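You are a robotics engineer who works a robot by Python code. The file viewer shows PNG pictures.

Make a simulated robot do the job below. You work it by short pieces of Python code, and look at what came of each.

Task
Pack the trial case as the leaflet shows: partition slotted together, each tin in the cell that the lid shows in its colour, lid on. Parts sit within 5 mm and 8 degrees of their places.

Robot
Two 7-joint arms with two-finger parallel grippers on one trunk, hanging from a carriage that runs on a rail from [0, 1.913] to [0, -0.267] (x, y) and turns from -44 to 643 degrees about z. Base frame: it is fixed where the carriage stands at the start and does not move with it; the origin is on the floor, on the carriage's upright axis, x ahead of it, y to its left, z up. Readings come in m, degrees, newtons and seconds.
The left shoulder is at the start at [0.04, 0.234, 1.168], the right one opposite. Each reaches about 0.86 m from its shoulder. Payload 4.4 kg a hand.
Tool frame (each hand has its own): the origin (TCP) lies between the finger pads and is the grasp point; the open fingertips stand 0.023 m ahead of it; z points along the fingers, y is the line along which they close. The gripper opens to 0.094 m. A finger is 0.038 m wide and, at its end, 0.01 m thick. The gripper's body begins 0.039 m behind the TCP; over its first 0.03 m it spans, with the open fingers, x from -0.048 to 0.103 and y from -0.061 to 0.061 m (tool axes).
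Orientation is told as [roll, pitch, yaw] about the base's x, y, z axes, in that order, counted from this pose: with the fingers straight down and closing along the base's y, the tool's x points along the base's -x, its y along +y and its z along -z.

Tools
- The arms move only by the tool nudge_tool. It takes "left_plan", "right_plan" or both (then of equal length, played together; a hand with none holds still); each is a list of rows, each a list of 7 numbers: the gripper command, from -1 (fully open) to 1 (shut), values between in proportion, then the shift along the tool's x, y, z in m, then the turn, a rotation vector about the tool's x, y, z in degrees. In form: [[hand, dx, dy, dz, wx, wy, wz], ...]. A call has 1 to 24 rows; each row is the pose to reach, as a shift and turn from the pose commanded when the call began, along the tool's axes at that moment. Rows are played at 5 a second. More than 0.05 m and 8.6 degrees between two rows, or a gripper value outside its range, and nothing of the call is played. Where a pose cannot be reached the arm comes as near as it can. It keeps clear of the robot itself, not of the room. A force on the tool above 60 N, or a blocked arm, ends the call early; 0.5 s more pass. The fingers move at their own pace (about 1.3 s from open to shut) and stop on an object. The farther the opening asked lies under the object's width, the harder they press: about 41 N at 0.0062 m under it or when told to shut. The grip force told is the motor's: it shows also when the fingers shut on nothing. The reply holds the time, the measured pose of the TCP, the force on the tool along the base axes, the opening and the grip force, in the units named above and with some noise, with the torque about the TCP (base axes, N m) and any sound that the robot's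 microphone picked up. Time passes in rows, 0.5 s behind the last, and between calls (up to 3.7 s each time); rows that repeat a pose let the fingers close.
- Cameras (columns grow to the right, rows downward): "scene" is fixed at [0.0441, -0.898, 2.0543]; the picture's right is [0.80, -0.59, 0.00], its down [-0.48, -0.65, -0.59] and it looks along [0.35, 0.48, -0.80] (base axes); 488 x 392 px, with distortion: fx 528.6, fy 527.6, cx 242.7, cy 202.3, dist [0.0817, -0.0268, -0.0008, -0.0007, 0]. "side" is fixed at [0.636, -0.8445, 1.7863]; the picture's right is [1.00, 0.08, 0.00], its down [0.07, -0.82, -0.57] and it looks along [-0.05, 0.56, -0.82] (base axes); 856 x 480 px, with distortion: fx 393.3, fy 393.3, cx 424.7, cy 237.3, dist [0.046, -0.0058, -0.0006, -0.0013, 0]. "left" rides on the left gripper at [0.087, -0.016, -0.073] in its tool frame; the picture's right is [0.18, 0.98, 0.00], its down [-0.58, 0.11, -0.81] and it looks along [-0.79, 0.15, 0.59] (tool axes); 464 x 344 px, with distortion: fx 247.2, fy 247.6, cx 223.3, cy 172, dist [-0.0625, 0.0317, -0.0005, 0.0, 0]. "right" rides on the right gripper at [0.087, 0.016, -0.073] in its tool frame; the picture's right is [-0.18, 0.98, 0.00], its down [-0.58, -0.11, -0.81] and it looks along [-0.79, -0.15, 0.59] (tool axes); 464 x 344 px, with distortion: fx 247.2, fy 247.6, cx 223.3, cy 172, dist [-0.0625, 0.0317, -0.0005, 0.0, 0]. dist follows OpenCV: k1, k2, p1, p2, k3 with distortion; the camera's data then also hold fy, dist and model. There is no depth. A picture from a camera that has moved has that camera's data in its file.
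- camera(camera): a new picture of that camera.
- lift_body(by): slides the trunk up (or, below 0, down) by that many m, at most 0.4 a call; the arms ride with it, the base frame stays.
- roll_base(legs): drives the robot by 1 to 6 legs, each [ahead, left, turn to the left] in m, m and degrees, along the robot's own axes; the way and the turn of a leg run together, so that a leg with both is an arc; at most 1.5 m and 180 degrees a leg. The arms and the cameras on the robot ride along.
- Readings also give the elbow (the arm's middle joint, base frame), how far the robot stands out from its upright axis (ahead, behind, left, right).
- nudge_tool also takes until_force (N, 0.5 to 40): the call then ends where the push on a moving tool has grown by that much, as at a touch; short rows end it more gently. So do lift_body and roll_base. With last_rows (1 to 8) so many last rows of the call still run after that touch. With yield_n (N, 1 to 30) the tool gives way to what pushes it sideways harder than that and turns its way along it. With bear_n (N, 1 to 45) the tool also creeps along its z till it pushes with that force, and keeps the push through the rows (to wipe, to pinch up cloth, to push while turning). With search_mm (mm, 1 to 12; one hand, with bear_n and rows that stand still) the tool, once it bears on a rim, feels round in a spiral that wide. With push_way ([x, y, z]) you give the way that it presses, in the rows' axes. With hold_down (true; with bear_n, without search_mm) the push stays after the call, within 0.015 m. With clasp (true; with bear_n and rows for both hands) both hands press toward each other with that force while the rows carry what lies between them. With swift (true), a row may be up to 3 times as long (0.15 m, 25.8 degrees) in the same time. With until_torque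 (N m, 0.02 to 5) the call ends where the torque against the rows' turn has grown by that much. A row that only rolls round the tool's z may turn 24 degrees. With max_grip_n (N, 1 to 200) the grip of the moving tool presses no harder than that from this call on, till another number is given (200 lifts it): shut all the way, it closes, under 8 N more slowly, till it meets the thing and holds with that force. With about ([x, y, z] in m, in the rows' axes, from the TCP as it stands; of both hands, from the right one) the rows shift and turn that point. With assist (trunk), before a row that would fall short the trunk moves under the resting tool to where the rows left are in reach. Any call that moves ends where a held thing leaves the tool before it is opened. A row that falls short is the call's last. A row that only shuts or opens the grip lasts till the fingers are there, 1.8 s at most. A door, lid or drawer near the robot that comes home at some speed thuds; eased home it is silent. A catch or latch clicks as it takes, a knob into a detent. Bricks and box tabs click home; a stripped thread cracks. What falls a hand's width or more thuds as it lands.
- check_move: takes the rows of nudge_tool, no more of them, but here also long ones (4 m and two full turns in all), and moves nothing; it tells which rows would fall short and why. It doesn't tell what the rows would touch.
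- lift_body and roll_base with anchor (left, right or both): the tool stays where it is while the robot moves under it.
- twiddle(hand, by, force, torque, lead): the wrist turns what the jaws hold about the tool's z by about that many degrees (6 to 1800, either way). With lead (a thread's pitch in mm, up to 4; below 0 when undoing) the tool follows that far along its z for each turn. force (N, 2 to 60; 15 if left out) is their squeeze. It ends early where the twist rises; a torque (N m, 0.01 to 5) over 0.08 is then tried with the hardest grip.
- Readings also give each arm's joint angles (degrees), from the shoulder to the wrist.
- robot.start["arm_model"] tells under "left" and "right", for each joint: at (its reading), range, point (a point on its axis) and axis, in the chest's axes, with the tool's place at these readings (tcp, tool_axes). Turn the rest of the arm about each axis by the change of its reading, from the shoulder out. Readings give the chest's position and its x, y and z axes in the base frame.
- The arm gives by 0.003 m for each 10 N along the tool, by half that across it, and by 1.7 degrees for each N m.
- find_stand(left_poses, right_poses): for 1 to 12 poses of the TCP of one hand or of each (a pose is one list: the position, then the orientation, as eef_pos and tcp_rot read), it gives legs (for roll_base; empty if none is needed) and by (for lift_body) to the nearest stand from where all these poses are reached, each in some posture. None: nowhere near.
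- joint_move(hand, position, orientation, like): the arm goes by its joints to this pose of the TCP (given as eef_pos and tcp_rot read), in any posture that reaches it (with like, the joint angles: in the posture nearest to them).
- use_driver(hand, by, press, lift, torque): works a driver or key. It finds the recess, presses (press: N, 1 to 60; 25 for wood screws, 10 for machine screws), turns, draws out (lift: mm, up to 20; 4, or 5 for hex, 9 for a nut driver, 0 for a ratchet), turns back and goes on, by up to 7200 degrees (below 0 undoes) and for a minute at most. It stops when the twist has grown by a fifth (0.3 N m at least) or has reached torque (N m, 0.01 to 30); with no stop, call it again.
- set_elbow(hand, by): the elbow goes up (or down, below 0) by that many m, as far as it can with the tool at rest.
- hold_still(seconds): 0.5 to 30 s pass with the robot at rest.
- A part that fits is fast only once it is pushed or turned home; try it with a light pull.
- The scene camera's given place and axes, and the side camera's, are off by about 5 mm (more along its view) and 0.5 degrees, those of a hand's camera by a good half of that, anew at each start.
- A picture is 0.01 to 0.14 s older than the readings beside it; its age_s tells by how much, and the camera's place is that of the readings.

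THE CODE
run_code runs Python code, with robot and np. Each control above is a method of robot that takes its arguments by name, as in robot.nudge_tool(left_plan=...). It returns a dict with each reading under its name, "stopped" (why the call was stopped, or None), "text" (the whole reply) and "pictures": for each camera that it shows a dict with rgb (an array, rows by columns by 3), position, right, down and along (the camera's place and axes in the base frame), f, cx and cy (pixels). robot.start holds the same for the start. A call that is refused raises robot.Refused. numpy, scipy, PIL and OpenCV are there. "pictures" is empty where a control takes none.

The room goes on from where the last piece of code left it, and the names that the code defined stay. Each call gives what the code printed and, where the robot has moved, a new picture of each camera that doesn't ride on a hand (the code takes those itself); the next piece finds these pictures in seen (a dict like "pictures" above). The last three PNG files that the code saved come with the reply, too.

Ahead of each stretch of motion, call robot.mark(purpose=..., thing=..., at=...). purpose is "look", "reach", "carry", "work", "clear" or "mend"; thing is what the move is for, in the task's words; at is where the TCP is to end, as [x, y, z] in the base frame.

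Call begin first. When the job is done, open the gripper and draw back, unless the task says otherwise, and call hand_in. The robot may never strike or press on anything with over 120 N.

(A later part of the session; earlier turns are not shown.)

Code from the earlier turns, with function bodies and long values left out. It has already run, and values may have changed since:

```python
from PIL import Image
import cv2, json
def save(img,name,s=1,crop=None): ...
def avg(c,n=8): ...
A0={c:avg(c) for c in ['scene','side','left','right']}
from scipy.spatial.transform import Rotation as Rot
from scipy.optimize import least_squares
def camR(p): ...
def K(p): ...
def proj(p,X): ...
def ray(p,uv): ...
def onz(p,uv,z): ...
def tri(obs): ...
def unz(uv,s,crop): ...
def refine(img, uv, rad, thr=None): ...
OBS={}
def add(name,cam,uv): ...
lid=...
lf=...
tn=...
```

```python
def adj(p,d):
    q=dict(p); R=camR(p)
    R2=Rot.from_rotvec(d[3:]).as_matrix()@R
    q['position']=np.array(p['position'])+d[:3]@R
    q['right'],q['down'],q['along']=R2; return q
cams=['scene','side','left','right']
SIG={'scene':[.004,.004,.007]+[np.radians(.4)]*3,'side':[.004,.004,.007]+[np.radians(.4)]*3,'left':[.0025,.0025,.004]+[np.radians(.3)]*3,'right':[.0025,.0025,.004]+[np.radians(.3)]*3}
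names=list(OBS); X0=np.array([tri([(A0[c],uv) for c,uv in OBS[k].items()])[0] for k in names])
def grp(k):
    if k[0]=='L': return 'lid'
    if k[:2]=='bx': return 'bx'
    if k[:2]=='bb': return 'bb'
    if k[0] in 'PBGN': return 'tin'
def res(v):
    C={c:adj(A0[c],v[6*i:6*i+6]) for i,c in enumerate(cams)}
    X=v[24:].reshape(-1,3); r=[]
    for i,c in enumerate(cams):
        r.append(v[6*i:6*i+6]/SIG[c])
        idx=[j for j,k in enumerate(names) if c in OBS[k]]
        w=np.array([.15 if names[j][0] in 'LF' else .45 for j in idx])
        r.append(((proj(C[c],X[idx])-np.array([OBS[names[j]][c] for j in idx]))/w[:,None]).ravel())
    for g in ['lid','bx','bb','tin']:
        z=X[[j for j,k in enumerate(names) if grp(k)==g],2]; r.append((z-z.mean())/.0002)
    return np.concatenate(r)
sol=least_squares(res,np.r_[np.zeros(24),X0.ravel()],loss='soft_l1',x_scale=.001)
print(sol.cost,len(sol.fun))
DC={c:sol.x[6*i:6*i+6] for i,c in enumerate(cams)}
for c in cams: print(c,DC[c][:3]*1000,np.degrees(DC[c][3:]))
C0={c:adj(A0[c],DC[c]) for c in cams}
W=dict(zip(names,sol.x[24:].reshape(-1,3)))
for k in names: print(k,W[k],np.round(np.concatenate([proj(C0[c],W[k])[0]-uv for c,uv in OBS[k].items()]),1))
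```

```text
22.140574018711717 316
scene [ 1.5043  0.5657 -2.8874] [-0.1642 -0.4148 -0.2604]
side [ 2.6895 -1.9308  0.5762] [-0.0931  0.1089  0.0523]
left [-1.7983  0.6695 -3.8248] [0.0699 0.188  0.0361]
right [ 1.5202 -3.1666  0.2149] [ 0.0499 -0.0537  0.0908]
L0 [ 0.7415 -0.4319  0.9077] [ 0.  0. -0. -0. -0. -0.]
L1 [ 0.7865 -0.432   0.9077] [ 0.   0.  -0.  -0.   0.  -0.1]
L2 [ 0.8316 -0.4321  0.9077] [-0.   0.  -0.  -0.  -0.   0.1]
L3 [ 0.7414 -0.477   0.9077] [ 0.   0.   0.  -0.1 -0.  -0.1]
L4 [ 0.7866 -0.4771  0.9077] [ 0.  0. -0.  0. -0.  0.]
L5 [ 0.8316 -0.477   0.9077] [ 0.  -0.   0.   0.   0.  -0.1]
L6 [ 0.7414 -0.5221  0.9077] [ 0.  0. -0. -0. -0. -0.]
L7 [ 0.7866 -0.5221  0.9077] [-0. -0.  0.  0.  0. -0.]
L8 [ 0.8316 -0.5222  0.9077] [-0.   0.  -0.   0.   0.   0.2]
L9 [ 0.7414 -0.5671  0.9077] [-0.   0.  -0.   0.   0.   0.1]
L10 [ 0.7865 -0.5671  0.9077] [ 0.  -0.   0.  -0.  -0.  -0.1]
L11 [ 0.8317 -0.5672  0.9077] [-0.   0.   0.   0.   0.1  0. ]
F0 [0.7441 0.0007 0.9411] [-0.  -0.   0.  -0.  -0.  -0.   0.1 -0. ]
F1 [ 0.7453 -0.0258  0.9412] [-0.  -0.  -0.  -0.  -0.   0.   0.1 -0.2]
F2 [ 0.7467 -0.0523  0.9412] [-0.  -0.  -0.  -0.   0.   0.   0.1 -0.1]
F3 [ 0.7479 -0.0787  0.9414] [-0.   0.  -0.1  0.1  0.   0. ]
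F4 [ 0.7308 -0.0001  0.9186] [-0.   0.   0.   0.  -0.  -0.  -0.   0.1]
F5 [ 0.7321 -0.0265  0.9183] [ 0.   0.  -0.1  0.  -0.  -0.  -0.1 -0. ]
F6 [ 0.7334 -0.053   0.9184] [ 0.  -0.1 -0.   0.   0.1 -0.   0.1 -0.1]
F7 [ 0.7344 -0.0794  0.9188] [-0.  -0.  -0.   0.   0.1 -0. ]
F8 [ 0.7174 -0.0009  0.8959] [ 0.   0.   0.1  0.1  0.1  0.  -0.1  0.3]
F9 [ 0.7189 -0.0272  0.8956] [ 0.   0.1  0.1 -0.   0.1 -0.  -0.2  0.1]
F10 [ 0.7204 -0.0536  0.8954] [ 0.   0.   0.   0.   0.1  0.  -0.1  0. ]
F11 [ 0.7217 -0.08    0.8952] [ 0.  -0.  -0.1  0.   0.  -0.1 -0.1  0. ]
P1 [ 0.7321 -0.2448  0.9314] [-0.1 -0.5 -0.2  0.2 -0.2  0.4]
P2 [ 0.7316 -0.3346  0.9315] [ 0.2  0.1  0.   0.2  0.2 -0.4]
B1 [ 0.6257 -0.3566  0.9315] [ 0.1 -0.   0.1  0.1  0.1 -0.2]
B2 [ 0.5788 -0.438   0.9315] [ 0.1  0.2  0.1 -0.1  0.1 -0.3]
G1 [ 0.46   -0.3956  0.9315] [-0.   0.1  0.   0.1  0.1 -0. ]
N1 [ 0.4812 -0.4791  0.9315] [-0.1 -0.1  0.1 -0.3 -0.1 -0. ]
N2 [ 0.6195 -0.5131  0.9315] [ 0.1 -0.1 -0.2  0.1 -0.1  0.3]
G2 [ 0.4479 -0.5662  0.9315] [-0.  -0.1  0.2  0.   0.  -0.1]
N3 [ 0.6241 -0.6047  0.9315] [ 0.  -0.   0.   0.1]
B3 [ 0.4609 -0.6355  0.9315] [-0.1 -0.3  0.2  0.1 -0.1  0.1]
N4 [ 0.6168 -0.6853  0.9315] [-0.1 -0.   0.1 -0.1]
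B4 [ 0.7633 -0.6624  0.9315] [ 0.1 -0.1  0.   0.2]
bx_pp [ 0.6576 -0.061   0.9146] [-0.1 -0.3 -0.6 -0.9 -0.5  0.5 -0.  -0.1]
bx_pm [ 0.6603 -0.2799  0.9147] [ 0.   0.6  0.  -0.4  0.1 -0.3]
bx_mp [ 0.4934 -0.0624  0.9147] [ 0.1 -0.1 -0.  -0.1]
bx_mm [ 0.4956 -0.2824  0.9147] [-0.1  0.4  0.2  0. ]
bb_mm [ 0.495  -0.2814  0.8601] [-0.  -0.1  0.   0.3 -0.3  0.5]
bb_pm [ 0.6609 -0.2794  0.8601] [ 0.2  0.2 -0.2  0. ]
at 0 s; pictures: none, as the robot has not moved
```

```python
save(A0['scene'],'a.png',12,(125,92,220,175))
save(A0['side'],'b.png',14,(383,116,458,184))
save(A0['left'],'c.png',7,(245,0,405,50))
s2=lambda uv:unz(uv,5,(320,220)); sc2=lambda uv:unz(uv,5,(220,150)); r2=lambda uv:unz(uv,4,(50,10))
print('lid top side',onz(C0['side'],[s2(u) for u in [(727,346),(1084,372),(1125,866),(706,822)]],.9077))
print('lid top scene',onz(C0['scene'],[sc2(u) for u in [(511,341),(751,185),(1075,466),(826,655)]],.9077))
print('lid top right',onz(C0['right'],[r2(u) for u in [(806,585),(822,737),(516,764),(423,624)]],.9077))
print('lid bot',tri([(C0['side'],s2((707,850))),(C0['scene'],sc2((811,692))),(C0['right'],r2((437,567)))]))
print('lid bot',tri([(C0['scene'],sc2((505,388))),(C0['right'],r2((795,521)))]))
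print('tin d',np.linalg.norm(np.diff(onz(C0['side'],[s2((423,402)),s2((526,405))],.9315),axis=0)),np.linalg.norm(np.diff(onz(C0['right'],[r2((640,222)),r2((770,218))],.9315),axis=0)))
```

```text
lid top side [[ 0.6993 -0.3854  0.9077]
 [ 0.8745 -0.3845  0.9077]
 [ 0.8732 -0.6158  0.9077]
 [ 0.6961 -0.6138  0.9077]]
lid top scene [[ 0.697  -0.3853  0.9077]
 [ 0.8735 -0.3856  0.9077]
 [ 0.8736 -0.6138  0.9077]
 [ 0.6938 -0.6152  0.9077]]
lid top right [[ 0.7049 -0.3807  0.9077]
 [ 0.8755 -0.3857  0.9077]
 [ 0.8721 -0.6134  0.9077]
 [ 0.6983 -0.6128  0.9077]]
lid bot (array([ 0.7003, -0.6131,  0.8596]), [array([ 0.1, -0.1]), array([ 0.1, -0.2]), array([-0.2, -0.2])])
lid bot (array([ 0.7016, -0.3842,  0.859 ]), [array([ 0. , -0.3]), array([-0.2, -0.2])])
tin d 0.048998859517926444 0.048147719425909855
at 0 s; pictures: a.png, b.png, c.png
```

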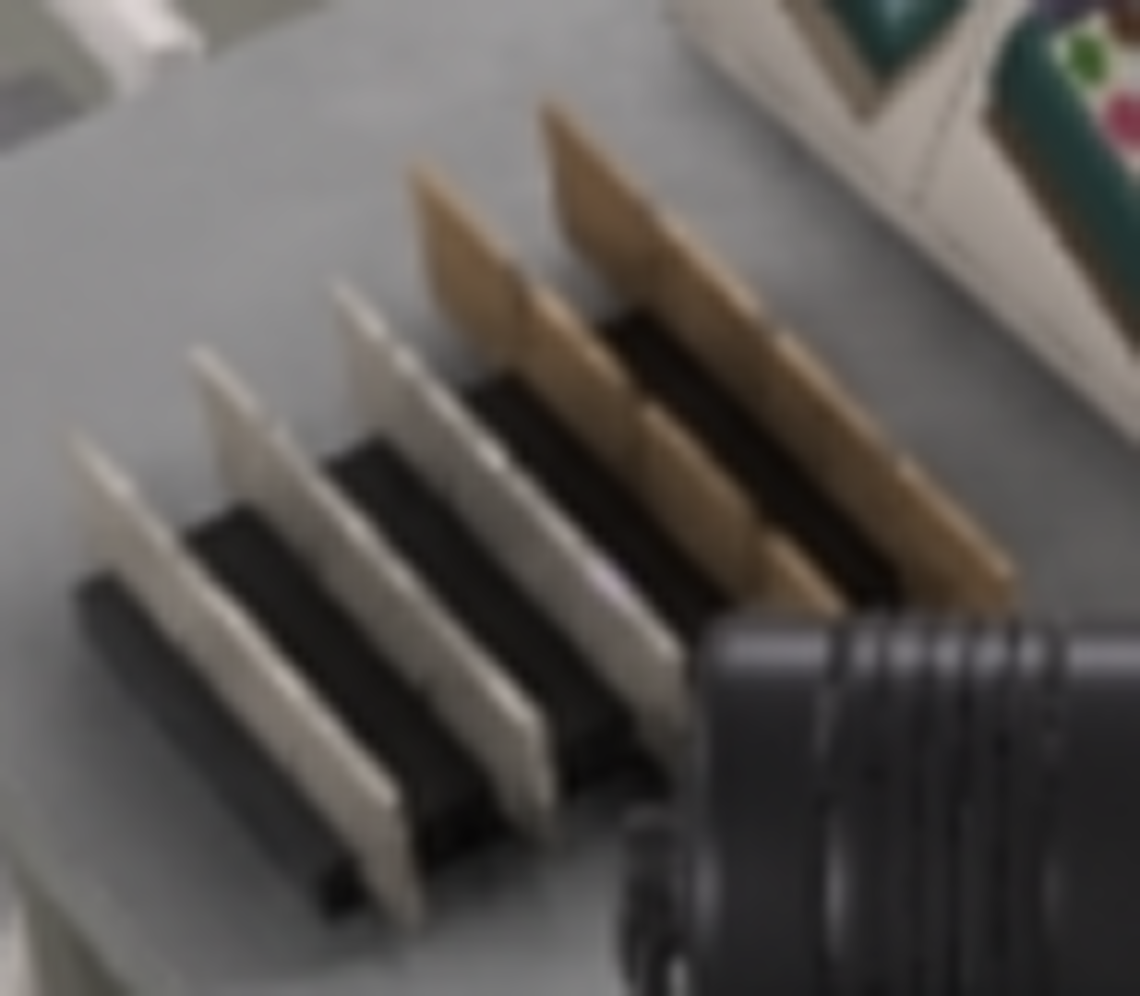

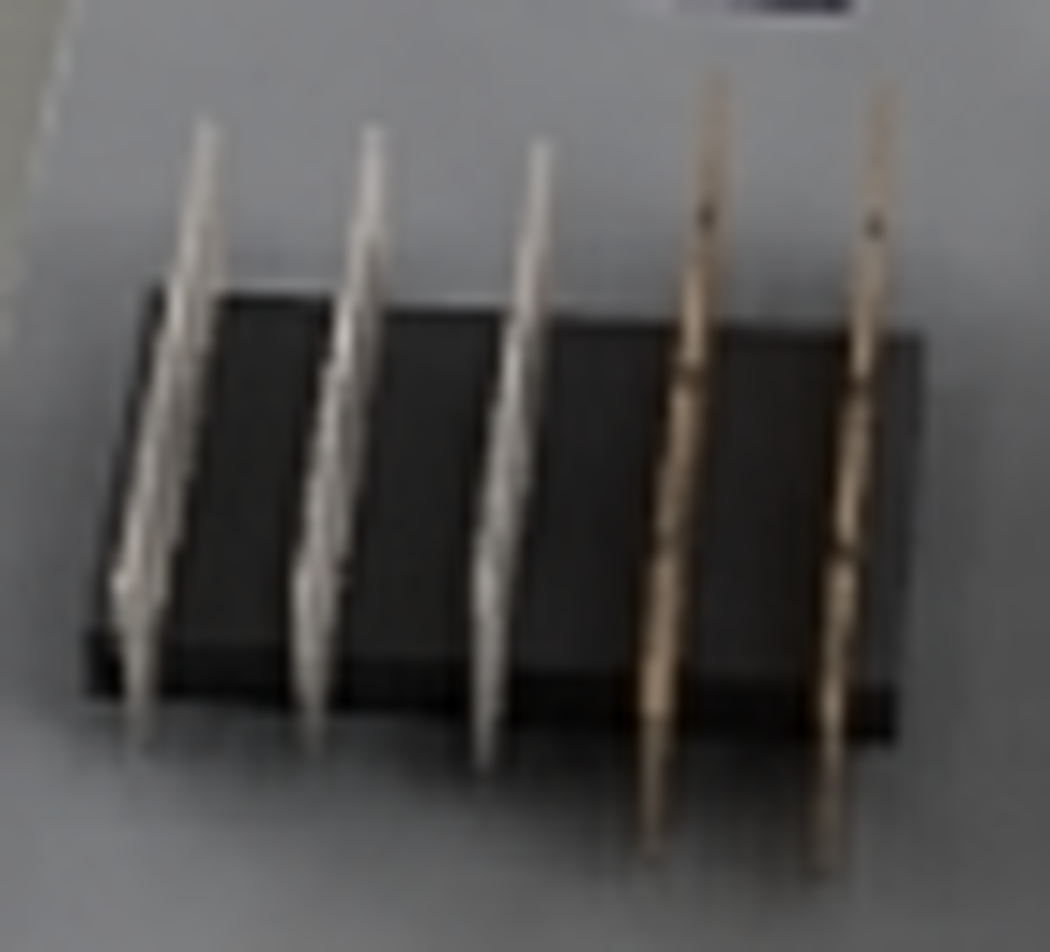

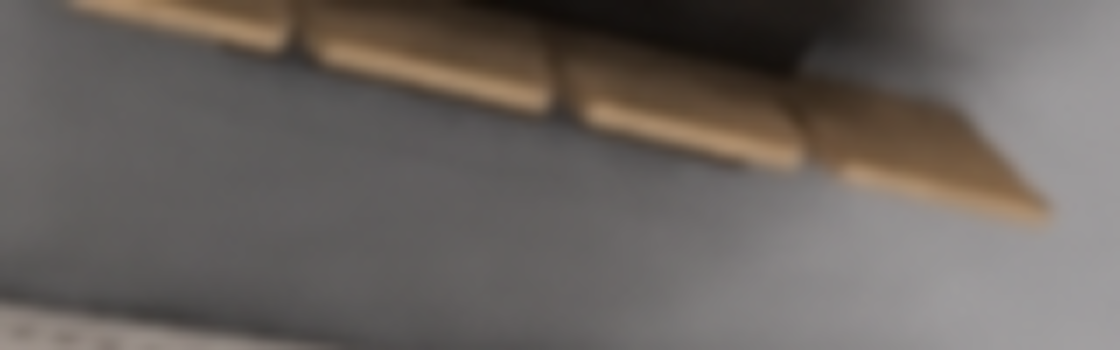

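```python
a=lambda uv:(C0['scene'],unz(uv,12,(125,92))); b=lambda uv:(C0['side'],unz(uv,14,(383,116))); c_=lambda uv:(C0['left'],unz(uv,7,(245,0)))
print('L2 far top',tri([a((548,95)),b((884,84)),c_((1052,215))]))
print('L2 near top',tri([a((1012,580)),b((831,722))]))
print('L2 slot3',tri([a((658,222)),b((875,224)),c_((822,170))]))
print('L2 slot2',tri([a((773,335)),b((859,385)),c_((567,112))]))
print('L2 slot1',tri([a((895,455)),b((845,552)),c_((298,47))]))
print('L2 far bottom',tri([a((568,235)),c_((962,105))]))
print('L1 far top',tri([a((416,158)),b((718,74))]))
print('L1 slot3',tri([a((524,280)),b((707,213))]))
print('L1 slot2',tri([a((640,395)),b((688,373))]))
print('L1 slot1',tri([a((760,522)),b((668,541))]))
for n,(p,q) in dict(S1f=((73,428),(206,118)),S2f=((198,345),(374,126)),S3f=((336,282),(541,138)),S1n=((392,800),(123,590)),S2n=((536,722),(303,598)),S3n=((679,660),(484,608)),S1nb=((411,925),(139,750)),S2nb=((545,840),(311,757))).items():
    print(n,tri([a(p),b(q)]))
print('rack',tri([a((76,592)),b((148,286))]),tri([a((322,878)),b((85,632))]),tri([a((330,920)),b((90,695))]))
print(onz(C0['side'],[unz(u,14,(383,116)) for u in [(652,865),(822,880),(482,775),(311,757),(139,750)]],.862))
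# leaflet corners
sc1=lambda uv:(C0['scene'],unz(uv,5,(110,0)))
print('leaf top near',tri([sc1((997,385)),(C0['side'],np.array([541.5,152.]))]))
print('leaf bottom near',tri([sc1((770,835)),(C0['side'],unz((696,755),7,(370,110)))]))
print('leaf bottom far',tri([sc1((353,465)),(C0['left'],unz((958,160),2.5,(0,0)))]))
print('stand', tri([(C0['scene'],np.array([380.,95.])),(C0['side'],np.array([600.,208.]))]))
print('stand base',onz(C0['side'],[(547,266),(567,438),(663,446)],.861))
save(A0['scene'],'a.png',3);save(A0['side'],'b.png',3,(420,40,820,480))
```

```text
L2 far top (array([0.6164, 0.2361, 0.9124]), [array([-0.2,  0.2]), array([-0.1, -0. ]), array([-0.6,  0.8])])
L2 near top (array([0.6167, 0.0235, 0.9115]), [array([-0. , -0.2]), array([-0.1,  0.2])])
L2 slot3 (array([0.6172, 0.1859, 0.9097]), [array([-0.3, -0.9]), array([-0.1,  0.6]), array([-0.4, -0.5])])
L2 slot2 (array([0.6169, 0.1303, 0.9116]), [array([-0.1, -0.4]), array([0. , 0.3]), array([-0. , -0.5])])
L2 slot1 (array([0.6167, 0.075 , 0.9129]), [array([-0.1, -0.2]), array([-0. ,  0.2]), array([-0.1,  0. ])])
L2 far bottom (array([0.6135, 0.2316, 0.8687]), [array([-0.4, -0. ]), array([-0.9,  0.6])])
L1 far top (array([0.5767, 0.2354, 0.9132]), [array([0., 0.]), array([ 0., -0.])])
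L1 slot3 (array([0.5771, 0.1851, 0.9114]), [array([-0.1, -0.6]), array([-0.2,  0.5])])
L1 slot2 (array([0.5771, 0.1301, 0.913 ]), [array([-0. , -0.2]), array([-0.1,  0.2])])
L1 slot1 (array([0.5768, 0.075 , 0.9133]), [array([-0. , -0.1]), array([-0. ,  0.1])])
S1f (array([0.4565, 0.2013, 0.9173]), [array([-0.1, -0.6]), array([-0.2,  0.5])])
S2f (array([0.4963, 0.2086, 0.9142]), [array([0. , 0.1]), array([ 0. , -0.1])])
S3f (array([0.5363, 0.2083, 0.9135]), [array([0., 0.]), array([ 0., -0.])])
S1n (array([0.4565, 0.0517, 0.9115]), [array([0., 0.]), array([ 0., -0.])])
S2n (array([0.497 , 0.0517, 0.9124]), [array([0., 0.]), array([ 0., -0.])])
S3n (array([0.5372, 0.0515, 0.9109]), [array([-0.1, -0.5]), array([-0.1,  0.5])])
S1nb (array([0.4565, 0.0546, 0.8604]), [array([0.1, 0.5]), array([ 0.1, -0.5])])
S2nb (array([0.4968, 0.0563, 0.8614]), [array([0.2, 0.9]), array([ 0.2, -0.8])])
rack (array([0.4419, 0.1874, 0.8782]), [array([-0.1, -0.3]), array([-0.1,  0.3])]) (array([0.4424, 0.07  , 0.8777]), [array([-0.1, -0.4]), array([-0.1,  0.4])]) (array([0.4425, 0.0704, 0.8591]), [array([0. , 0.1]), array([ 0. , -0.1])])
[[0.5777 0.0251 0.862 ]
 [0.6165 0.0237 0.862 ]
 [0.5364 0.0498 0.862 ]
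 [0.4965 0.0521 0.862 ]
 [0.4567 0.0508 0.862 ]]
leaf top near (array([ 0.8563, -0.1167,  1.1223]), [array([-0. , -0.4]), array([-0.2,  0.4])])
leaf bottom near (array([ 0.708 , -0.1253,  0.8636]), [array([0.1, 0.3]), array([ 0.1, -0.3])])
leaf bottom far (array([0.6814, 0.2863, 0.8707]), [array([-0.3,  0. ]), array([-0.5,  0.4])])
stand (array([ 0.9747, -0.2661,  1.1033]), [array([-0.2, -1.1]), array([-0.6,  1.3])])
stand base [[ 0.9219 -0.273   0.861 ]
 [ 0.9235 -0.6896  0.861 ]
 [ 1.1164 -0.6849  0.861 ]]
at 0 s; pictures: a.png, b.png
```

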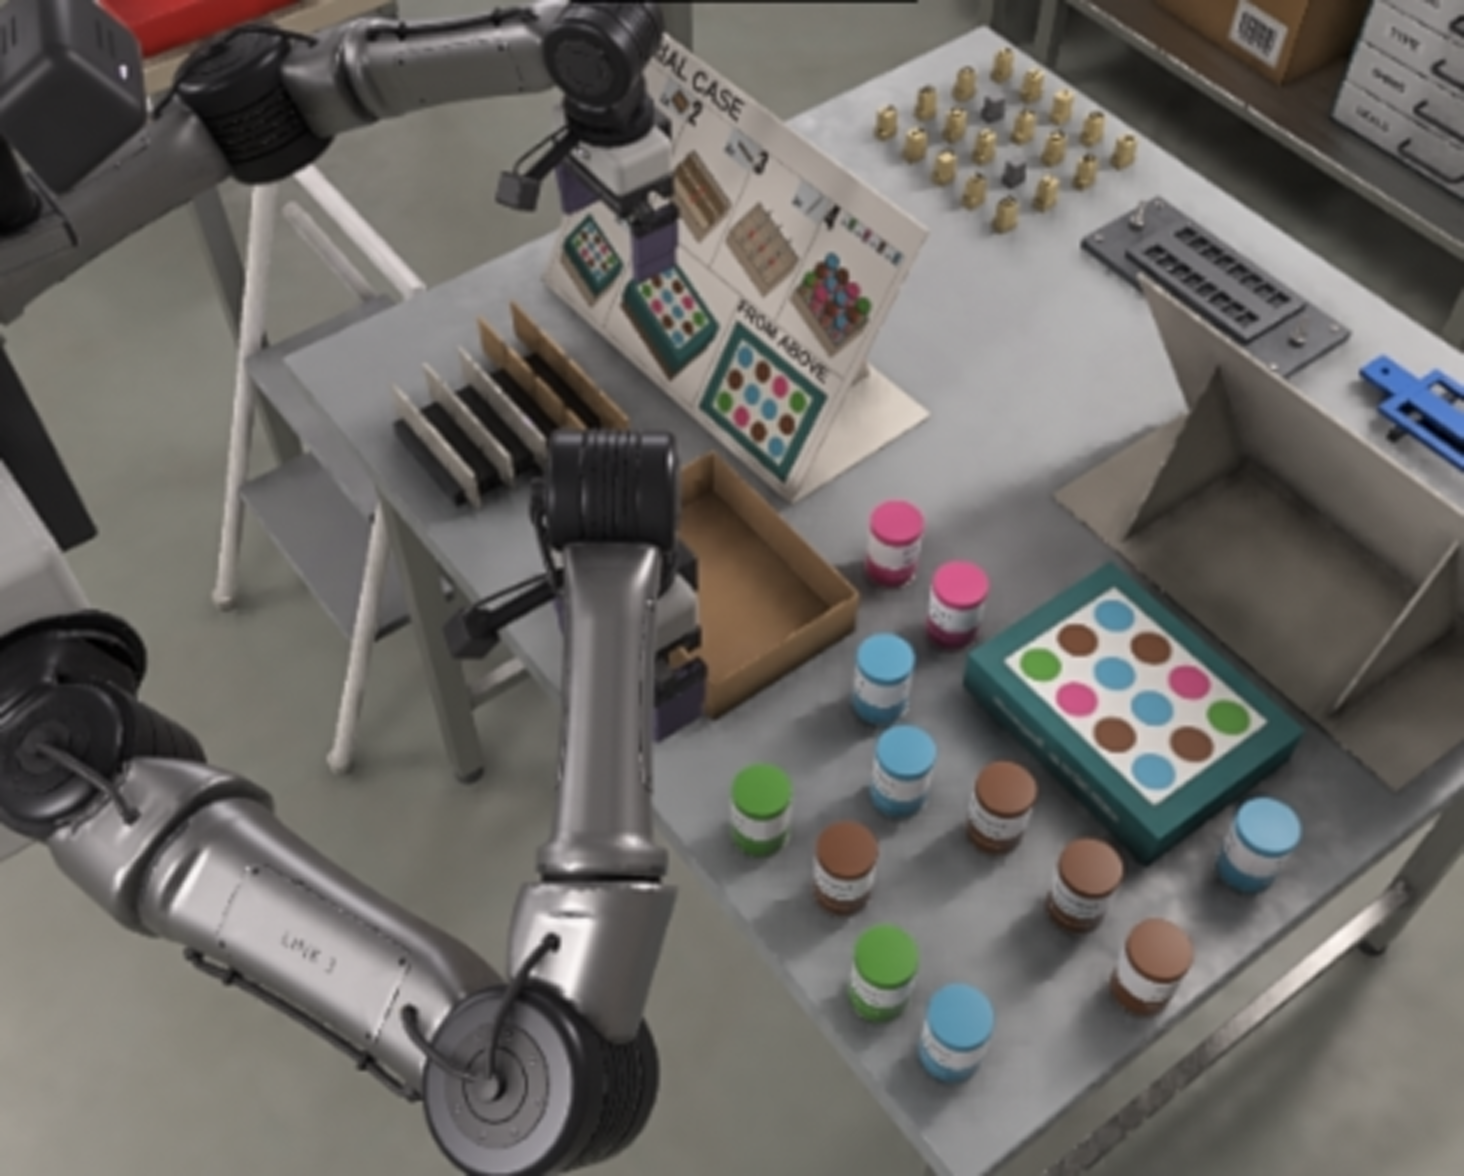

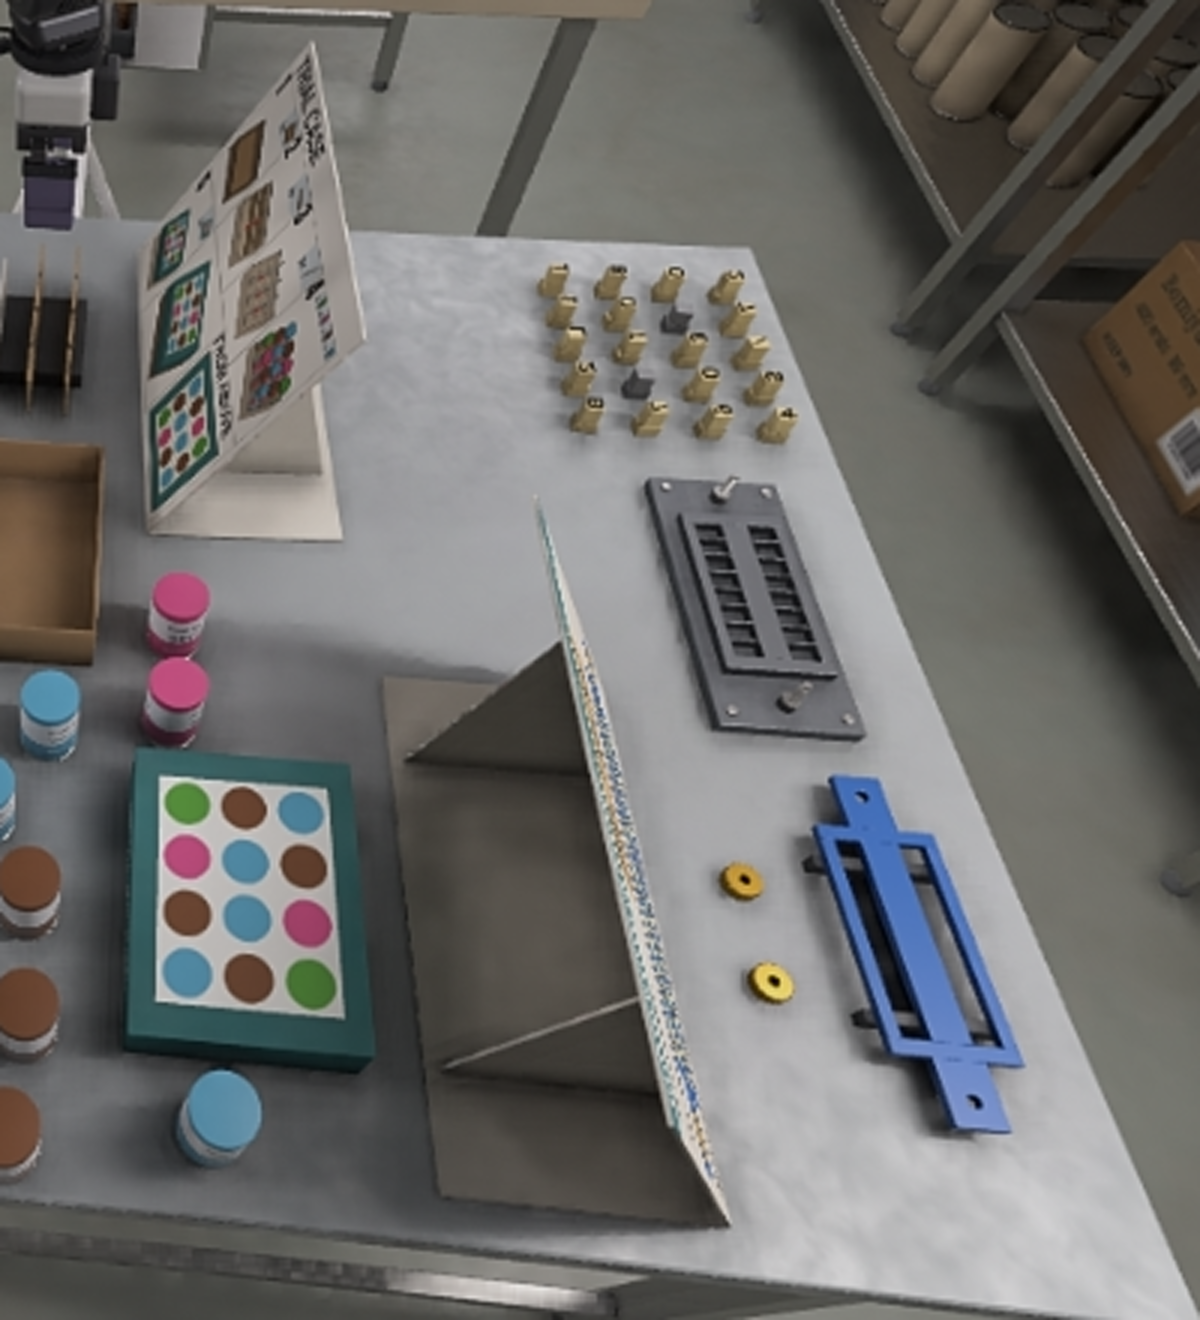

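```python
R0=np.diag([-1.,1,-1])
def Rof(rpy): return Rot.from_euler('xyz',rpy,degrees=True).as_matrix()@R0
def rpy_of(R): return Rot.from_matrix(R@R0.T).as_euler('xyz',degrees=True)
r=robot.camera(camera='left'); print(r.keys()); print(r['text'])
for i in range(4):
    r=robot.camera(camera='left'); print(r.get('left_eef_pos'),r.get('left_tcp_rot'),r['pictures']['left']['position'],r['pictures']['left']['along'],r.get('time_s'))
AM=robot.start['arm_model']
def fk(h,q,full=False):
    m=AM[h]; R=np.eye(3); t=np.zeros(3); pts=[]
    for i in range(7):
        p=np.array(m['point'][i]); a=np.array(m['axis'][i]); a=a/np.linalg.norm(a)
        pts.append(R@p+t)
        Ri=Rot.from_rotvec(a*np.radians(q[i]-m['at'][i])).as_matrix()
        t=t+R@(p-Ri@p); R=R@Ri
    T=R@np.array(m['tool_axes']).T; p=R@np.array(m['tcp'])+t
    return (p,T,pts) if full else (p,T)
for e in [2,10,20,30,45,60]:
    q=list(AM['left']['at']); q[3]=e
    p,T,pts=fk('left',q,True); print(e,np.linalg.norm(pts[5]-pts[1]))
print(robot.find_stand(left_poses=[[0.6167,0.13,0.915,0,0,-90],[0.6045,-0.171,0.915,0,0,-90],[0.577,-0.226,0.915,0,0,0],[0.4567,0.13,0.915,0,0,-90]])['text'])
```

```text
dict_keys(['stopped', 'text', 'taken', 'pictures'])
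taken
None None [ 0.5095 -0.0264  1.2718] [ 0.7917  0.1483 -0.5925] None
None None [ 0.5095 -0.0264  1.2718] [ 0.7917  0.1483 -0.5925] None
None None [ 0.5095 -0.0264  1.2718] [ 0.7917  0.1483 -0.5925] None
None None [ 0.5095 -0.0264  1.2718] [ 0.7917  0.1483 -0.5925] None
2 0.7010014007881685
10 0.7028195172407905
20 0.7003008392779397
30 0.6924785401832914
45 0.6709441126783734
60 0.6379966129654681
legs: [[0.0, -0.0752, 0.0], [0.0, 0.0, -30.0]]
by: 0.0
at 0 s; pictures: scene, side
```

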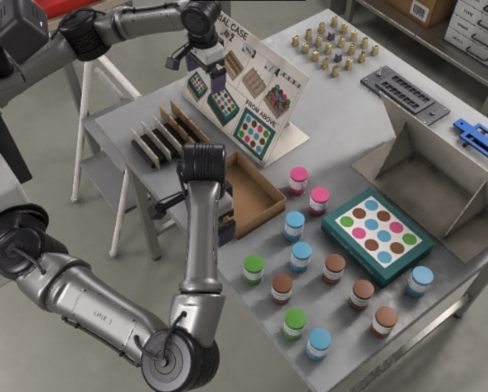

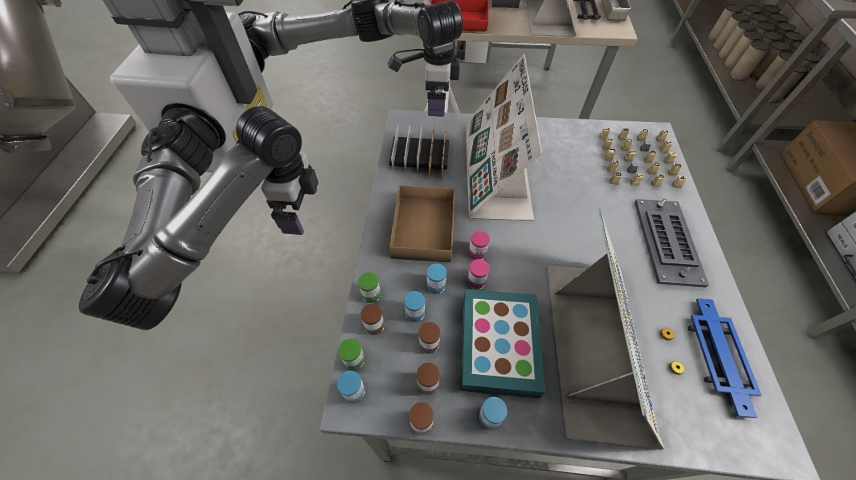

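```python
from scipy.spatial.transform import Slerp
ST=robot.start
LAST=dict(ST)
CMD={h:[np.array(AM[h]['tcp'])+[0,0,1.168],Rot.from_matrix(np.array(AM[h]['tool_axes']).T).as_matrix()] for h in ['left','right']}
GR={'left':-1.,'right':-1.}
# nominal mounts
MT={}
for h in ['left','right']:
    R=Rof(ST[h+'_tcp_rot']); p=np.array(ST[h+'_eef_pos'])
    MT[h]=(R.T@(A0[h]['position']-p), camR(A0[h])@R); print(h,MT[h])
def gw(w): return float(np.clip(1-2*w/0.094,-1,1))
def meas(h,r=None):
    r=r or LAST; return np.array(r[h+'_eef_pos']),Rof(r[h+'_tcp_rot'])
def curve(start,wps,blend=.04):
    # dense path through way points with rounded corners; each wp=(pos,R,grip)
    Pn=[np.array(start[0],float)]+[np.array(w[0],float) for w in wps]
    Rs=[start[1]]+[w[1] for w in wps]; Gs=[start[2]]+[w[2] for w in wps]
    n=len(Pn); pts=[];us=[]
    L=[np.linalg.norm(Pn[i+1]-Pn[i]) for i in range(n-1)]
    bl=blend if hasattr(blend,'__len__') else [blend]*n
    fr=[(0,0)]+[(min(bl[i-1]/max(L[i-1],1e-9),.5 if i>1 else .9),min(bl[i-1]/max(L[i],1e-9),.5 if i<n-2 else .9)) for i in range(1,n-1)]+[(0,0)]
    for i in range(n-1):
        for t in np.linspace(fr[i][1],1-fr[i+1][0],60):
            pts.append(Pn[i]+(Pn[i+1]-Pn[i])*t);us.append(i+t)
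        if i<n-2:
            fa,fb=fr[i+1]; a=Pn[i+1]+(Pn[i]-Pn[i+1])*fa; b=Pn[i+1]+(Pn[i+2]-Pn[i+1])*fb
            for t in np.linspace(0,1,40):
                pts.append((1-t)**2*a+2*t*(1-t)*Pn[i+1]+t*t*b); us.append((1-t)**2*(i+1-fa)+2*t*(1-t)*(i+1)+t*t*(i+1+fb))
    us=np.clip(us,0,n-1); pts=np.array(pts)
    sl=Slerp(np.arange(n),Rot.from_matrix(np.array(Rs))); RR=sl(us)
    return pts,RR,us,sl,Gs
def plan(h,wps,v=.04,w=7.5,n=None,blend=.04,ease=(.2,.3),start=None):
    st=start or (CMD[h][0],CMD[h][1],GR[h])
    pts,RR,us,sl,Gs=curve(st,wps,blend)
    d=np.linalg.norm(np.diff(pts,axis=0),axis=1)/v; a=np.degrees((RR[:-1].inv()*RR[1:]).magnitude())/w
    s=np.r_[0,np.cumsum(np.maximum(d,a)+1e-9)]
    tt=np.linspace(0,1,500); vel=np.minimum(1,np.minimum(.25+.75*tt/ease[0],.12+.88*(1-tt)/ease[1])); cum=np.cumsum(vel);cum-=cum[0]; k=cum[-1]/499; cum/=cum[-1]
    N=n or max(1,int(np.ceil(s[-1]/k)))
    ss=np.interp(np.arange(1,N+1)/N,tt,cum)*s[-1]
    out=[]
    for x in ss:
        u=np.interp(x,s,us); p=np.array([np.interp(x,s,pts[:,j]) for j in range(3)])
        out.append((p,sl([min(u,len(Gs)-1)]).as_matrix()[0],float(np.interp(u,np.arange(len(Gs)),Gs))))
    return out
def rows(h,poses):
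    p0,Rr=CMD[h]
    return [[float(g)]+[float(x) for x in Rr.T@(p-p0)]+[float(x) for x in Rot.from_matrix(Rr.T@R).as_rotvec(degrees=True)] for p,R,g in poses]
LOG=[]
def show(r,hs):
    for h in hs:
        p,R=meas(h,r)
        print(h,'pos',p,'rot',r[h+'_tcp_rot'],'err mm',np.round((p-CMD[h][0])*1000,1),'deg',np.round(Rot.from_matrix(R@CMD[h][1].T).as_rotvec(degrees=True),2),'F',r[h+'_wrist_force'],'T',r[h+'_torque'],'w',r[h+'_grip_width'],r[h+'_grasp_force'],'q',r[h+'_joint angles'])
    print('  t',r['time_s'],'stopped',r['stopped'],'chest',r['chest position'],[ (k,r[k]) for k in r if k not in ST])
def play(left=None,right=None,**kw):
    global LAST
    PL={h:x for h,x in (('left',left),('right',right)) if x}
    N=max(len(x) for x in PL.values())
    for h in PL: PL[h]=list(PL[h])+[PL[h][-1]]*(N-len(PL[h]))
    assert N<=24,N
    r=robot.nudge_tool(**{h+'_plan':rows(h,x) for h,x in PL.items()},**kw); LAST=r
    for h,x in PL.items():
        CMD[h]=[x[-1][0].copy(),x[-1][1].copy()]; GR[h]=x[-1][2]
    show(r,PL); LOG.append((r,{h:[CMD[h][0].copy(),CMD[h][1].copy()] for h in CMD}))
    return r
def check(left=None,right=None):
    PL={h:x for h,x in (('left',left),('right',right)) if x}
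    N=max(len(x) for x in PL.values())
    for h in PL: PL[h]=list(PL[h])+[PL[h][-1]]*(N-len(PL[h]))
    print(N,'rows:',robot.check_move(**{h+'_plan':rows(h,x) for h,x in PL.items()})['text'])
RL=Rof([0,0,-90])
pl=plan('left',[([0.6167,0.13,1.06],RL,gw(.03)),([0.6167,0.13,0.985],RL,gw(.03))],blend=.06)
check(left=pl)
robot.mark(purpose='reach',thing='first long partition strip',at=[0.6167,0.13,0.913])
r=play(left=pl); print(r['text'])
A1=avg('left',6); save(A1,'l.png',3)
```

```text
left (array([ 0.0866, -0.0155, -0.073 ]), array([[ 0.1822,  0.9833,  0.0004],
       [-0.5823,  0.1082, -0.8057],
       [-0.7923,  0.1465,  0.5923]]))
right (array([ 0.0876,  0.0155, -0.0735]), array([[-0.1873,  0.9823, -0.0028],
       [-0.5789, -0.1127, -0.8076],
       [-0.7936, -0.1497,  0.5898]]))
18 rows: every row is in reach
left pos [0.6169 0.1297 0.9854] rot [-0.1, -0.1, -90.0] err mm [ 0.2 -0.3  0.4] deg [-0.1  0.1 -0. ] F [0.5, -0.6, -0.1] T [0.02, -0.02, 0.02] w 0.03 0.1 q [85.7, 25.3, -86.3, 77.2, 85.9, -90.9, -38.3]
  t 4.0 stopped None chest [-0.0001, 0.0005, 1.1682] [("left joints allow a turn about the tool's z of", [130.0, -210.0])]
time_s: 4.0
left_eef_pos: [0.6169, 0.1297, 0.9854]
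left_tcp_rot: [-0.1, -0.1, -90.0]
left_wrist_force: [0.5, -0.6, -0.1]
left_torque: [0.02, -0.02, 0.02]
left_grip_width: 0.03
left_grasp_force: 0.1
left_joint angles: [85.7, 25.3, -86.3, 77.2, 85.9, -90.9, -38.3]
left_elbow: [0.3921, 0.3654, 1.1439]
right_eef_pos: [0.3521, -0.3799, 1.2025]
right_tcp_rot: [-0.1, 0.1, 0.0]
right_wrist_force: [-0.2, 0.8, 0.3]
right_torque: [0.05, 0.0, -0.03]
right_grip_width: 0.0939
right_grasp_force: 0.1
right_joint angles: [108.9, 75.8, -74.8, 121.9, -66.6, 115.2, -127.9]
right_elbow: [0.1528, -0.5915, 1.2124]
left joints allow a turn about the tool's z of: [130.0, -210.0]
trunk travel left (down, up): [-0.625, 0.145]
robot x, y, heading: [0.0019, -0.0007, -0.1]
stands out: [0.672, 0.094, 0.439, 0.664]
chest position: [-0.0001, 0.0005, 1.1682]
chest axes: [[1.0, 0.0, 0.0], [0.0, 1.0, 0.0], [0.0, 0.0, 1.0]]
at 4 s; pictures: scene, side, l.png
```

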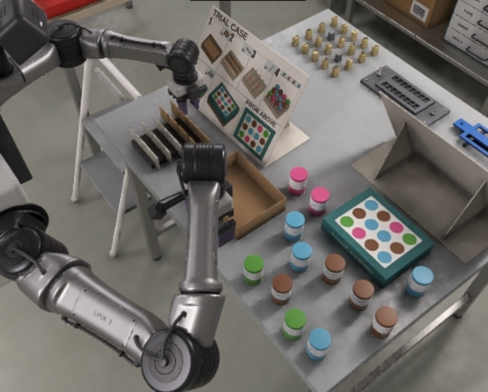

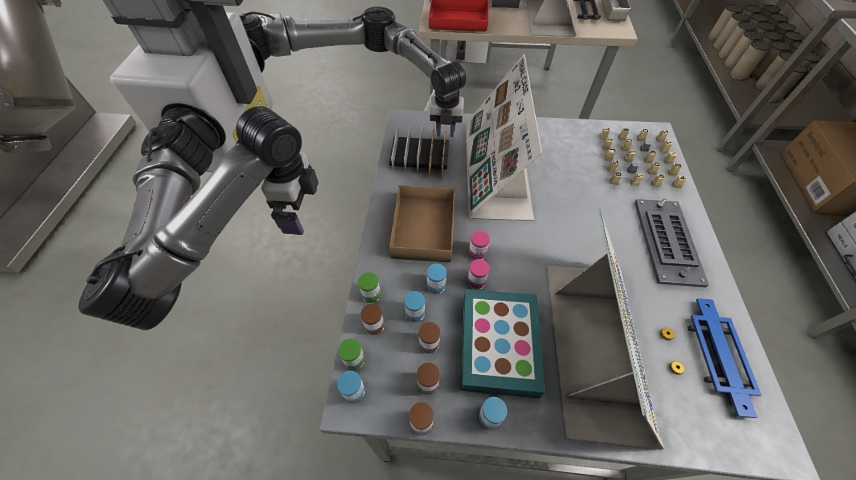

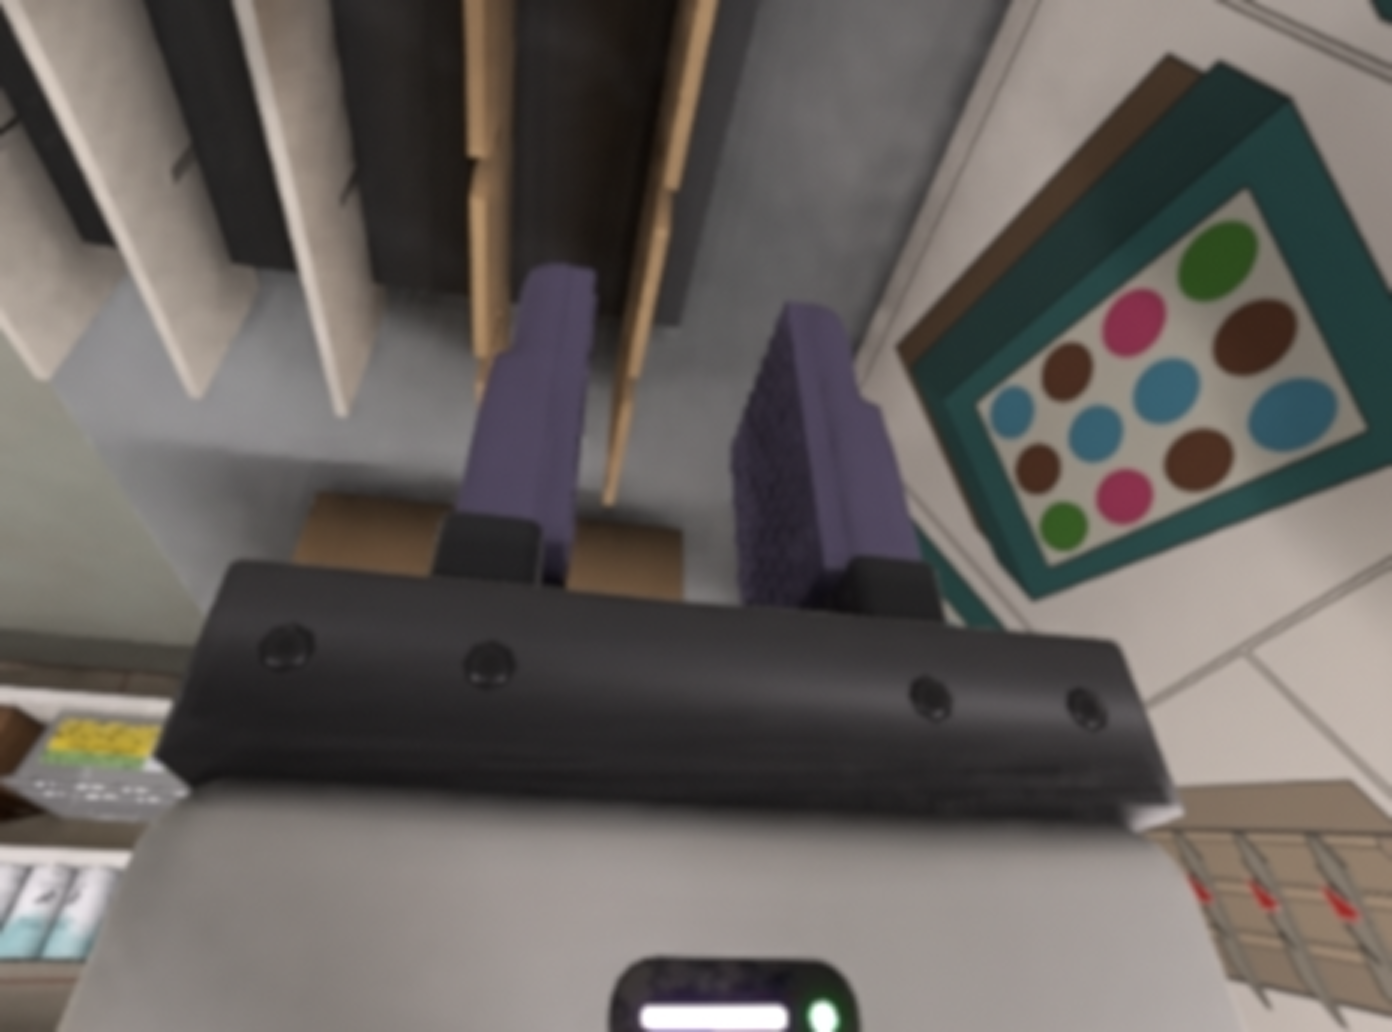

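```python
V={'scene':(A0['scene'],'scene'),'side':(A0['side'],'side'),'left':(A0['left'],'left'),'right':(A0['right'],'right'),'left1':(A1,'left')}
S1=avg('scene',8); D1=avg('side',8)
m0=[(470,453),(517,472),(565,491),(614,510),(452,487),(498,506),(546,526),(594,546),(434,520),(480,540),(527,560),(574,580)]
m1=[(1292,415),(1198,460),(1124,496),(1064,526),(1254,337),(1166,391),(1095,433),(1038,468),(1217,261),(1134,322),(1067,372),(1012,412)]
for i in range(12):
    u0=refine(A0['left']['rgb'],np.array([463,343])-unz(m0[i],4,(50,120)),7); u1=refine(A1['rgb'],unz(m1[i],3,(0,0)),18)
    add('M%d'%i,'left',u0); add('M%d'%i,'left1',u1)
    X,e=tri([(C0['left'],u0),(adj(A1,DC['left']),u1)]); print(X,e,proj(C0['scene'],X))
def overlay(p,segs,name,s=3,crop=None,pts=None):
    img=p['rgb']; crop=crop or (0,0,img.shape[1],img.shape[0])
    im=cv2.resize(np.ascontiguousarray(img[crop[1]:crop[3],crop[0]:crop[2]]),None,fx=s,fy=s,interpolation=cv2.INTER_CUBIC)
    f=lambda X:((proj(p,X)-crop[:2]+.5)*s-.5)
    for sg in segs:
        X=np.linspace(sg[0],sg[1],30); Y=(X-p['position'])@camR(p).T; ok=(Y[:,2]>.01)&(np.hypot(Y[:,0],Y[:,1])<1.5*Y[:,2])
        if ok.sum()>1: cv2.polylines(im,[(f(X[ok])*16).round().astype(np.int32)],False,sg[2] if len(sg)>2 else (0,255,0),1,cv2.LINE_AA,4)
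    if pts is not None:
        for u in f(pts): cv2.circle(im,tuple((u*16).round().astype(int)),40,(255,0,0),1,cv2.LINE_AA,4)
    Image.fromarray(im).save(name)
def boxsegs(c,R,half,col=(0,255,0),top=False):
    out=[];c=np.array(c,float);half=np.array(half,float)
    for ax in range(3):
        o=[i for i in range(3) if i!=ax]
        for s1 in (-1,1):
            for s2_ in (-1,1):
                v=np.zeros(3);v[o[0]]=s1;v[o[1]]=s2_;a=v.copy();b=v.copy();a[ax]=-1;b[ax]=1
                if top and (a[2]<0 or b[2]<0): continue
                out.append((c+R@(a*half),c+R@(b*half),col))
    return out
Rz=lambda d:Rot.from_euler('z',d,degrees=True).as_matrix()
sg=[]
for x,l in [(.4567,.158),(.4967,.158),(.5367,.158),(.5767,.213),(.6167,.213)]: sg+=boxsegs([x,.13,.8865],np.eye(3),[.0015,l/2,.0255])
sg+=boxsegs([.577,-.1712,.8873],Rz(.65),[.0825,.11,.0273])
overlay(adj(A1,DC['left']),sg,'l.png',4,(0,0,300,210))
overlay(adj(S1,DC['scene']),[],'a.png',10,(190,10,315,170),pts=[tri([(C0['left'],OBS['M%d'%i]['left']),(adj(A1,DC['left']),OBS['M%d'%i]['left1'])])[0] for i in range(12)])
```

```text
[0.7463 0.136  0.9533] [array([0., 0.]), array([-0., -0.])] [[221.9559  90.2927]]
[0.7438 0.1151 0.949 ] [array([-0. , -0.2]), array([0.5, 0.2])] [[225.3016  95.4656]]
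[0.7415 0.0942 0.9445] [array([-0. , -0.3]), array([0.7, 0.3])] [[228.7398 100.6705]]
[0.7395 0.0732 0.9398] [array([-0. , -0.5]), array([0.9, 0.4])] [[232.2907 105.9386]]
[0.738  0.1434 0.9393] [array([-0. , -0.1]), array([0.4, 0.1])] [[218.5104  93.5793]]
[0.7357 0.1221 0.9348] [array([-0. , -0.3]), array([0.7, 0.2])] [[221.9489  98.797 ]]
[0.7334 0.1012 0.9302] [array([-0. , -0.4]), array([0.8, 0.3])] [[225.3628 103.9854]]
[0.7312 0.0801 0.9254] [array([ 0. , -0.4]), array([0.7, 0.3])] [[228.8505 109.2926]]
[0.7302 0.1504 0.925 ] [array([-0. , -0.4]), array([1.2, 0.3])] [[215.3187  96.8595]]
[0.7275 0.1294 0.9207] [array([ 0. , -0.4]), array([1. , 0.3])] [[218.5584 101.9948]]
[0.725  0.1084 0.9163] [array([ 0. , -0.4]), array([0.9, 0.3])] [[221.8888 107.1756]]
[0.7226 0.0878 0.9118] [array([ 0. , -0.4]), array([0.8, 0.3])] [[225.2082 112.3433]]
at 4 s; pictures: l.png, a.png
```

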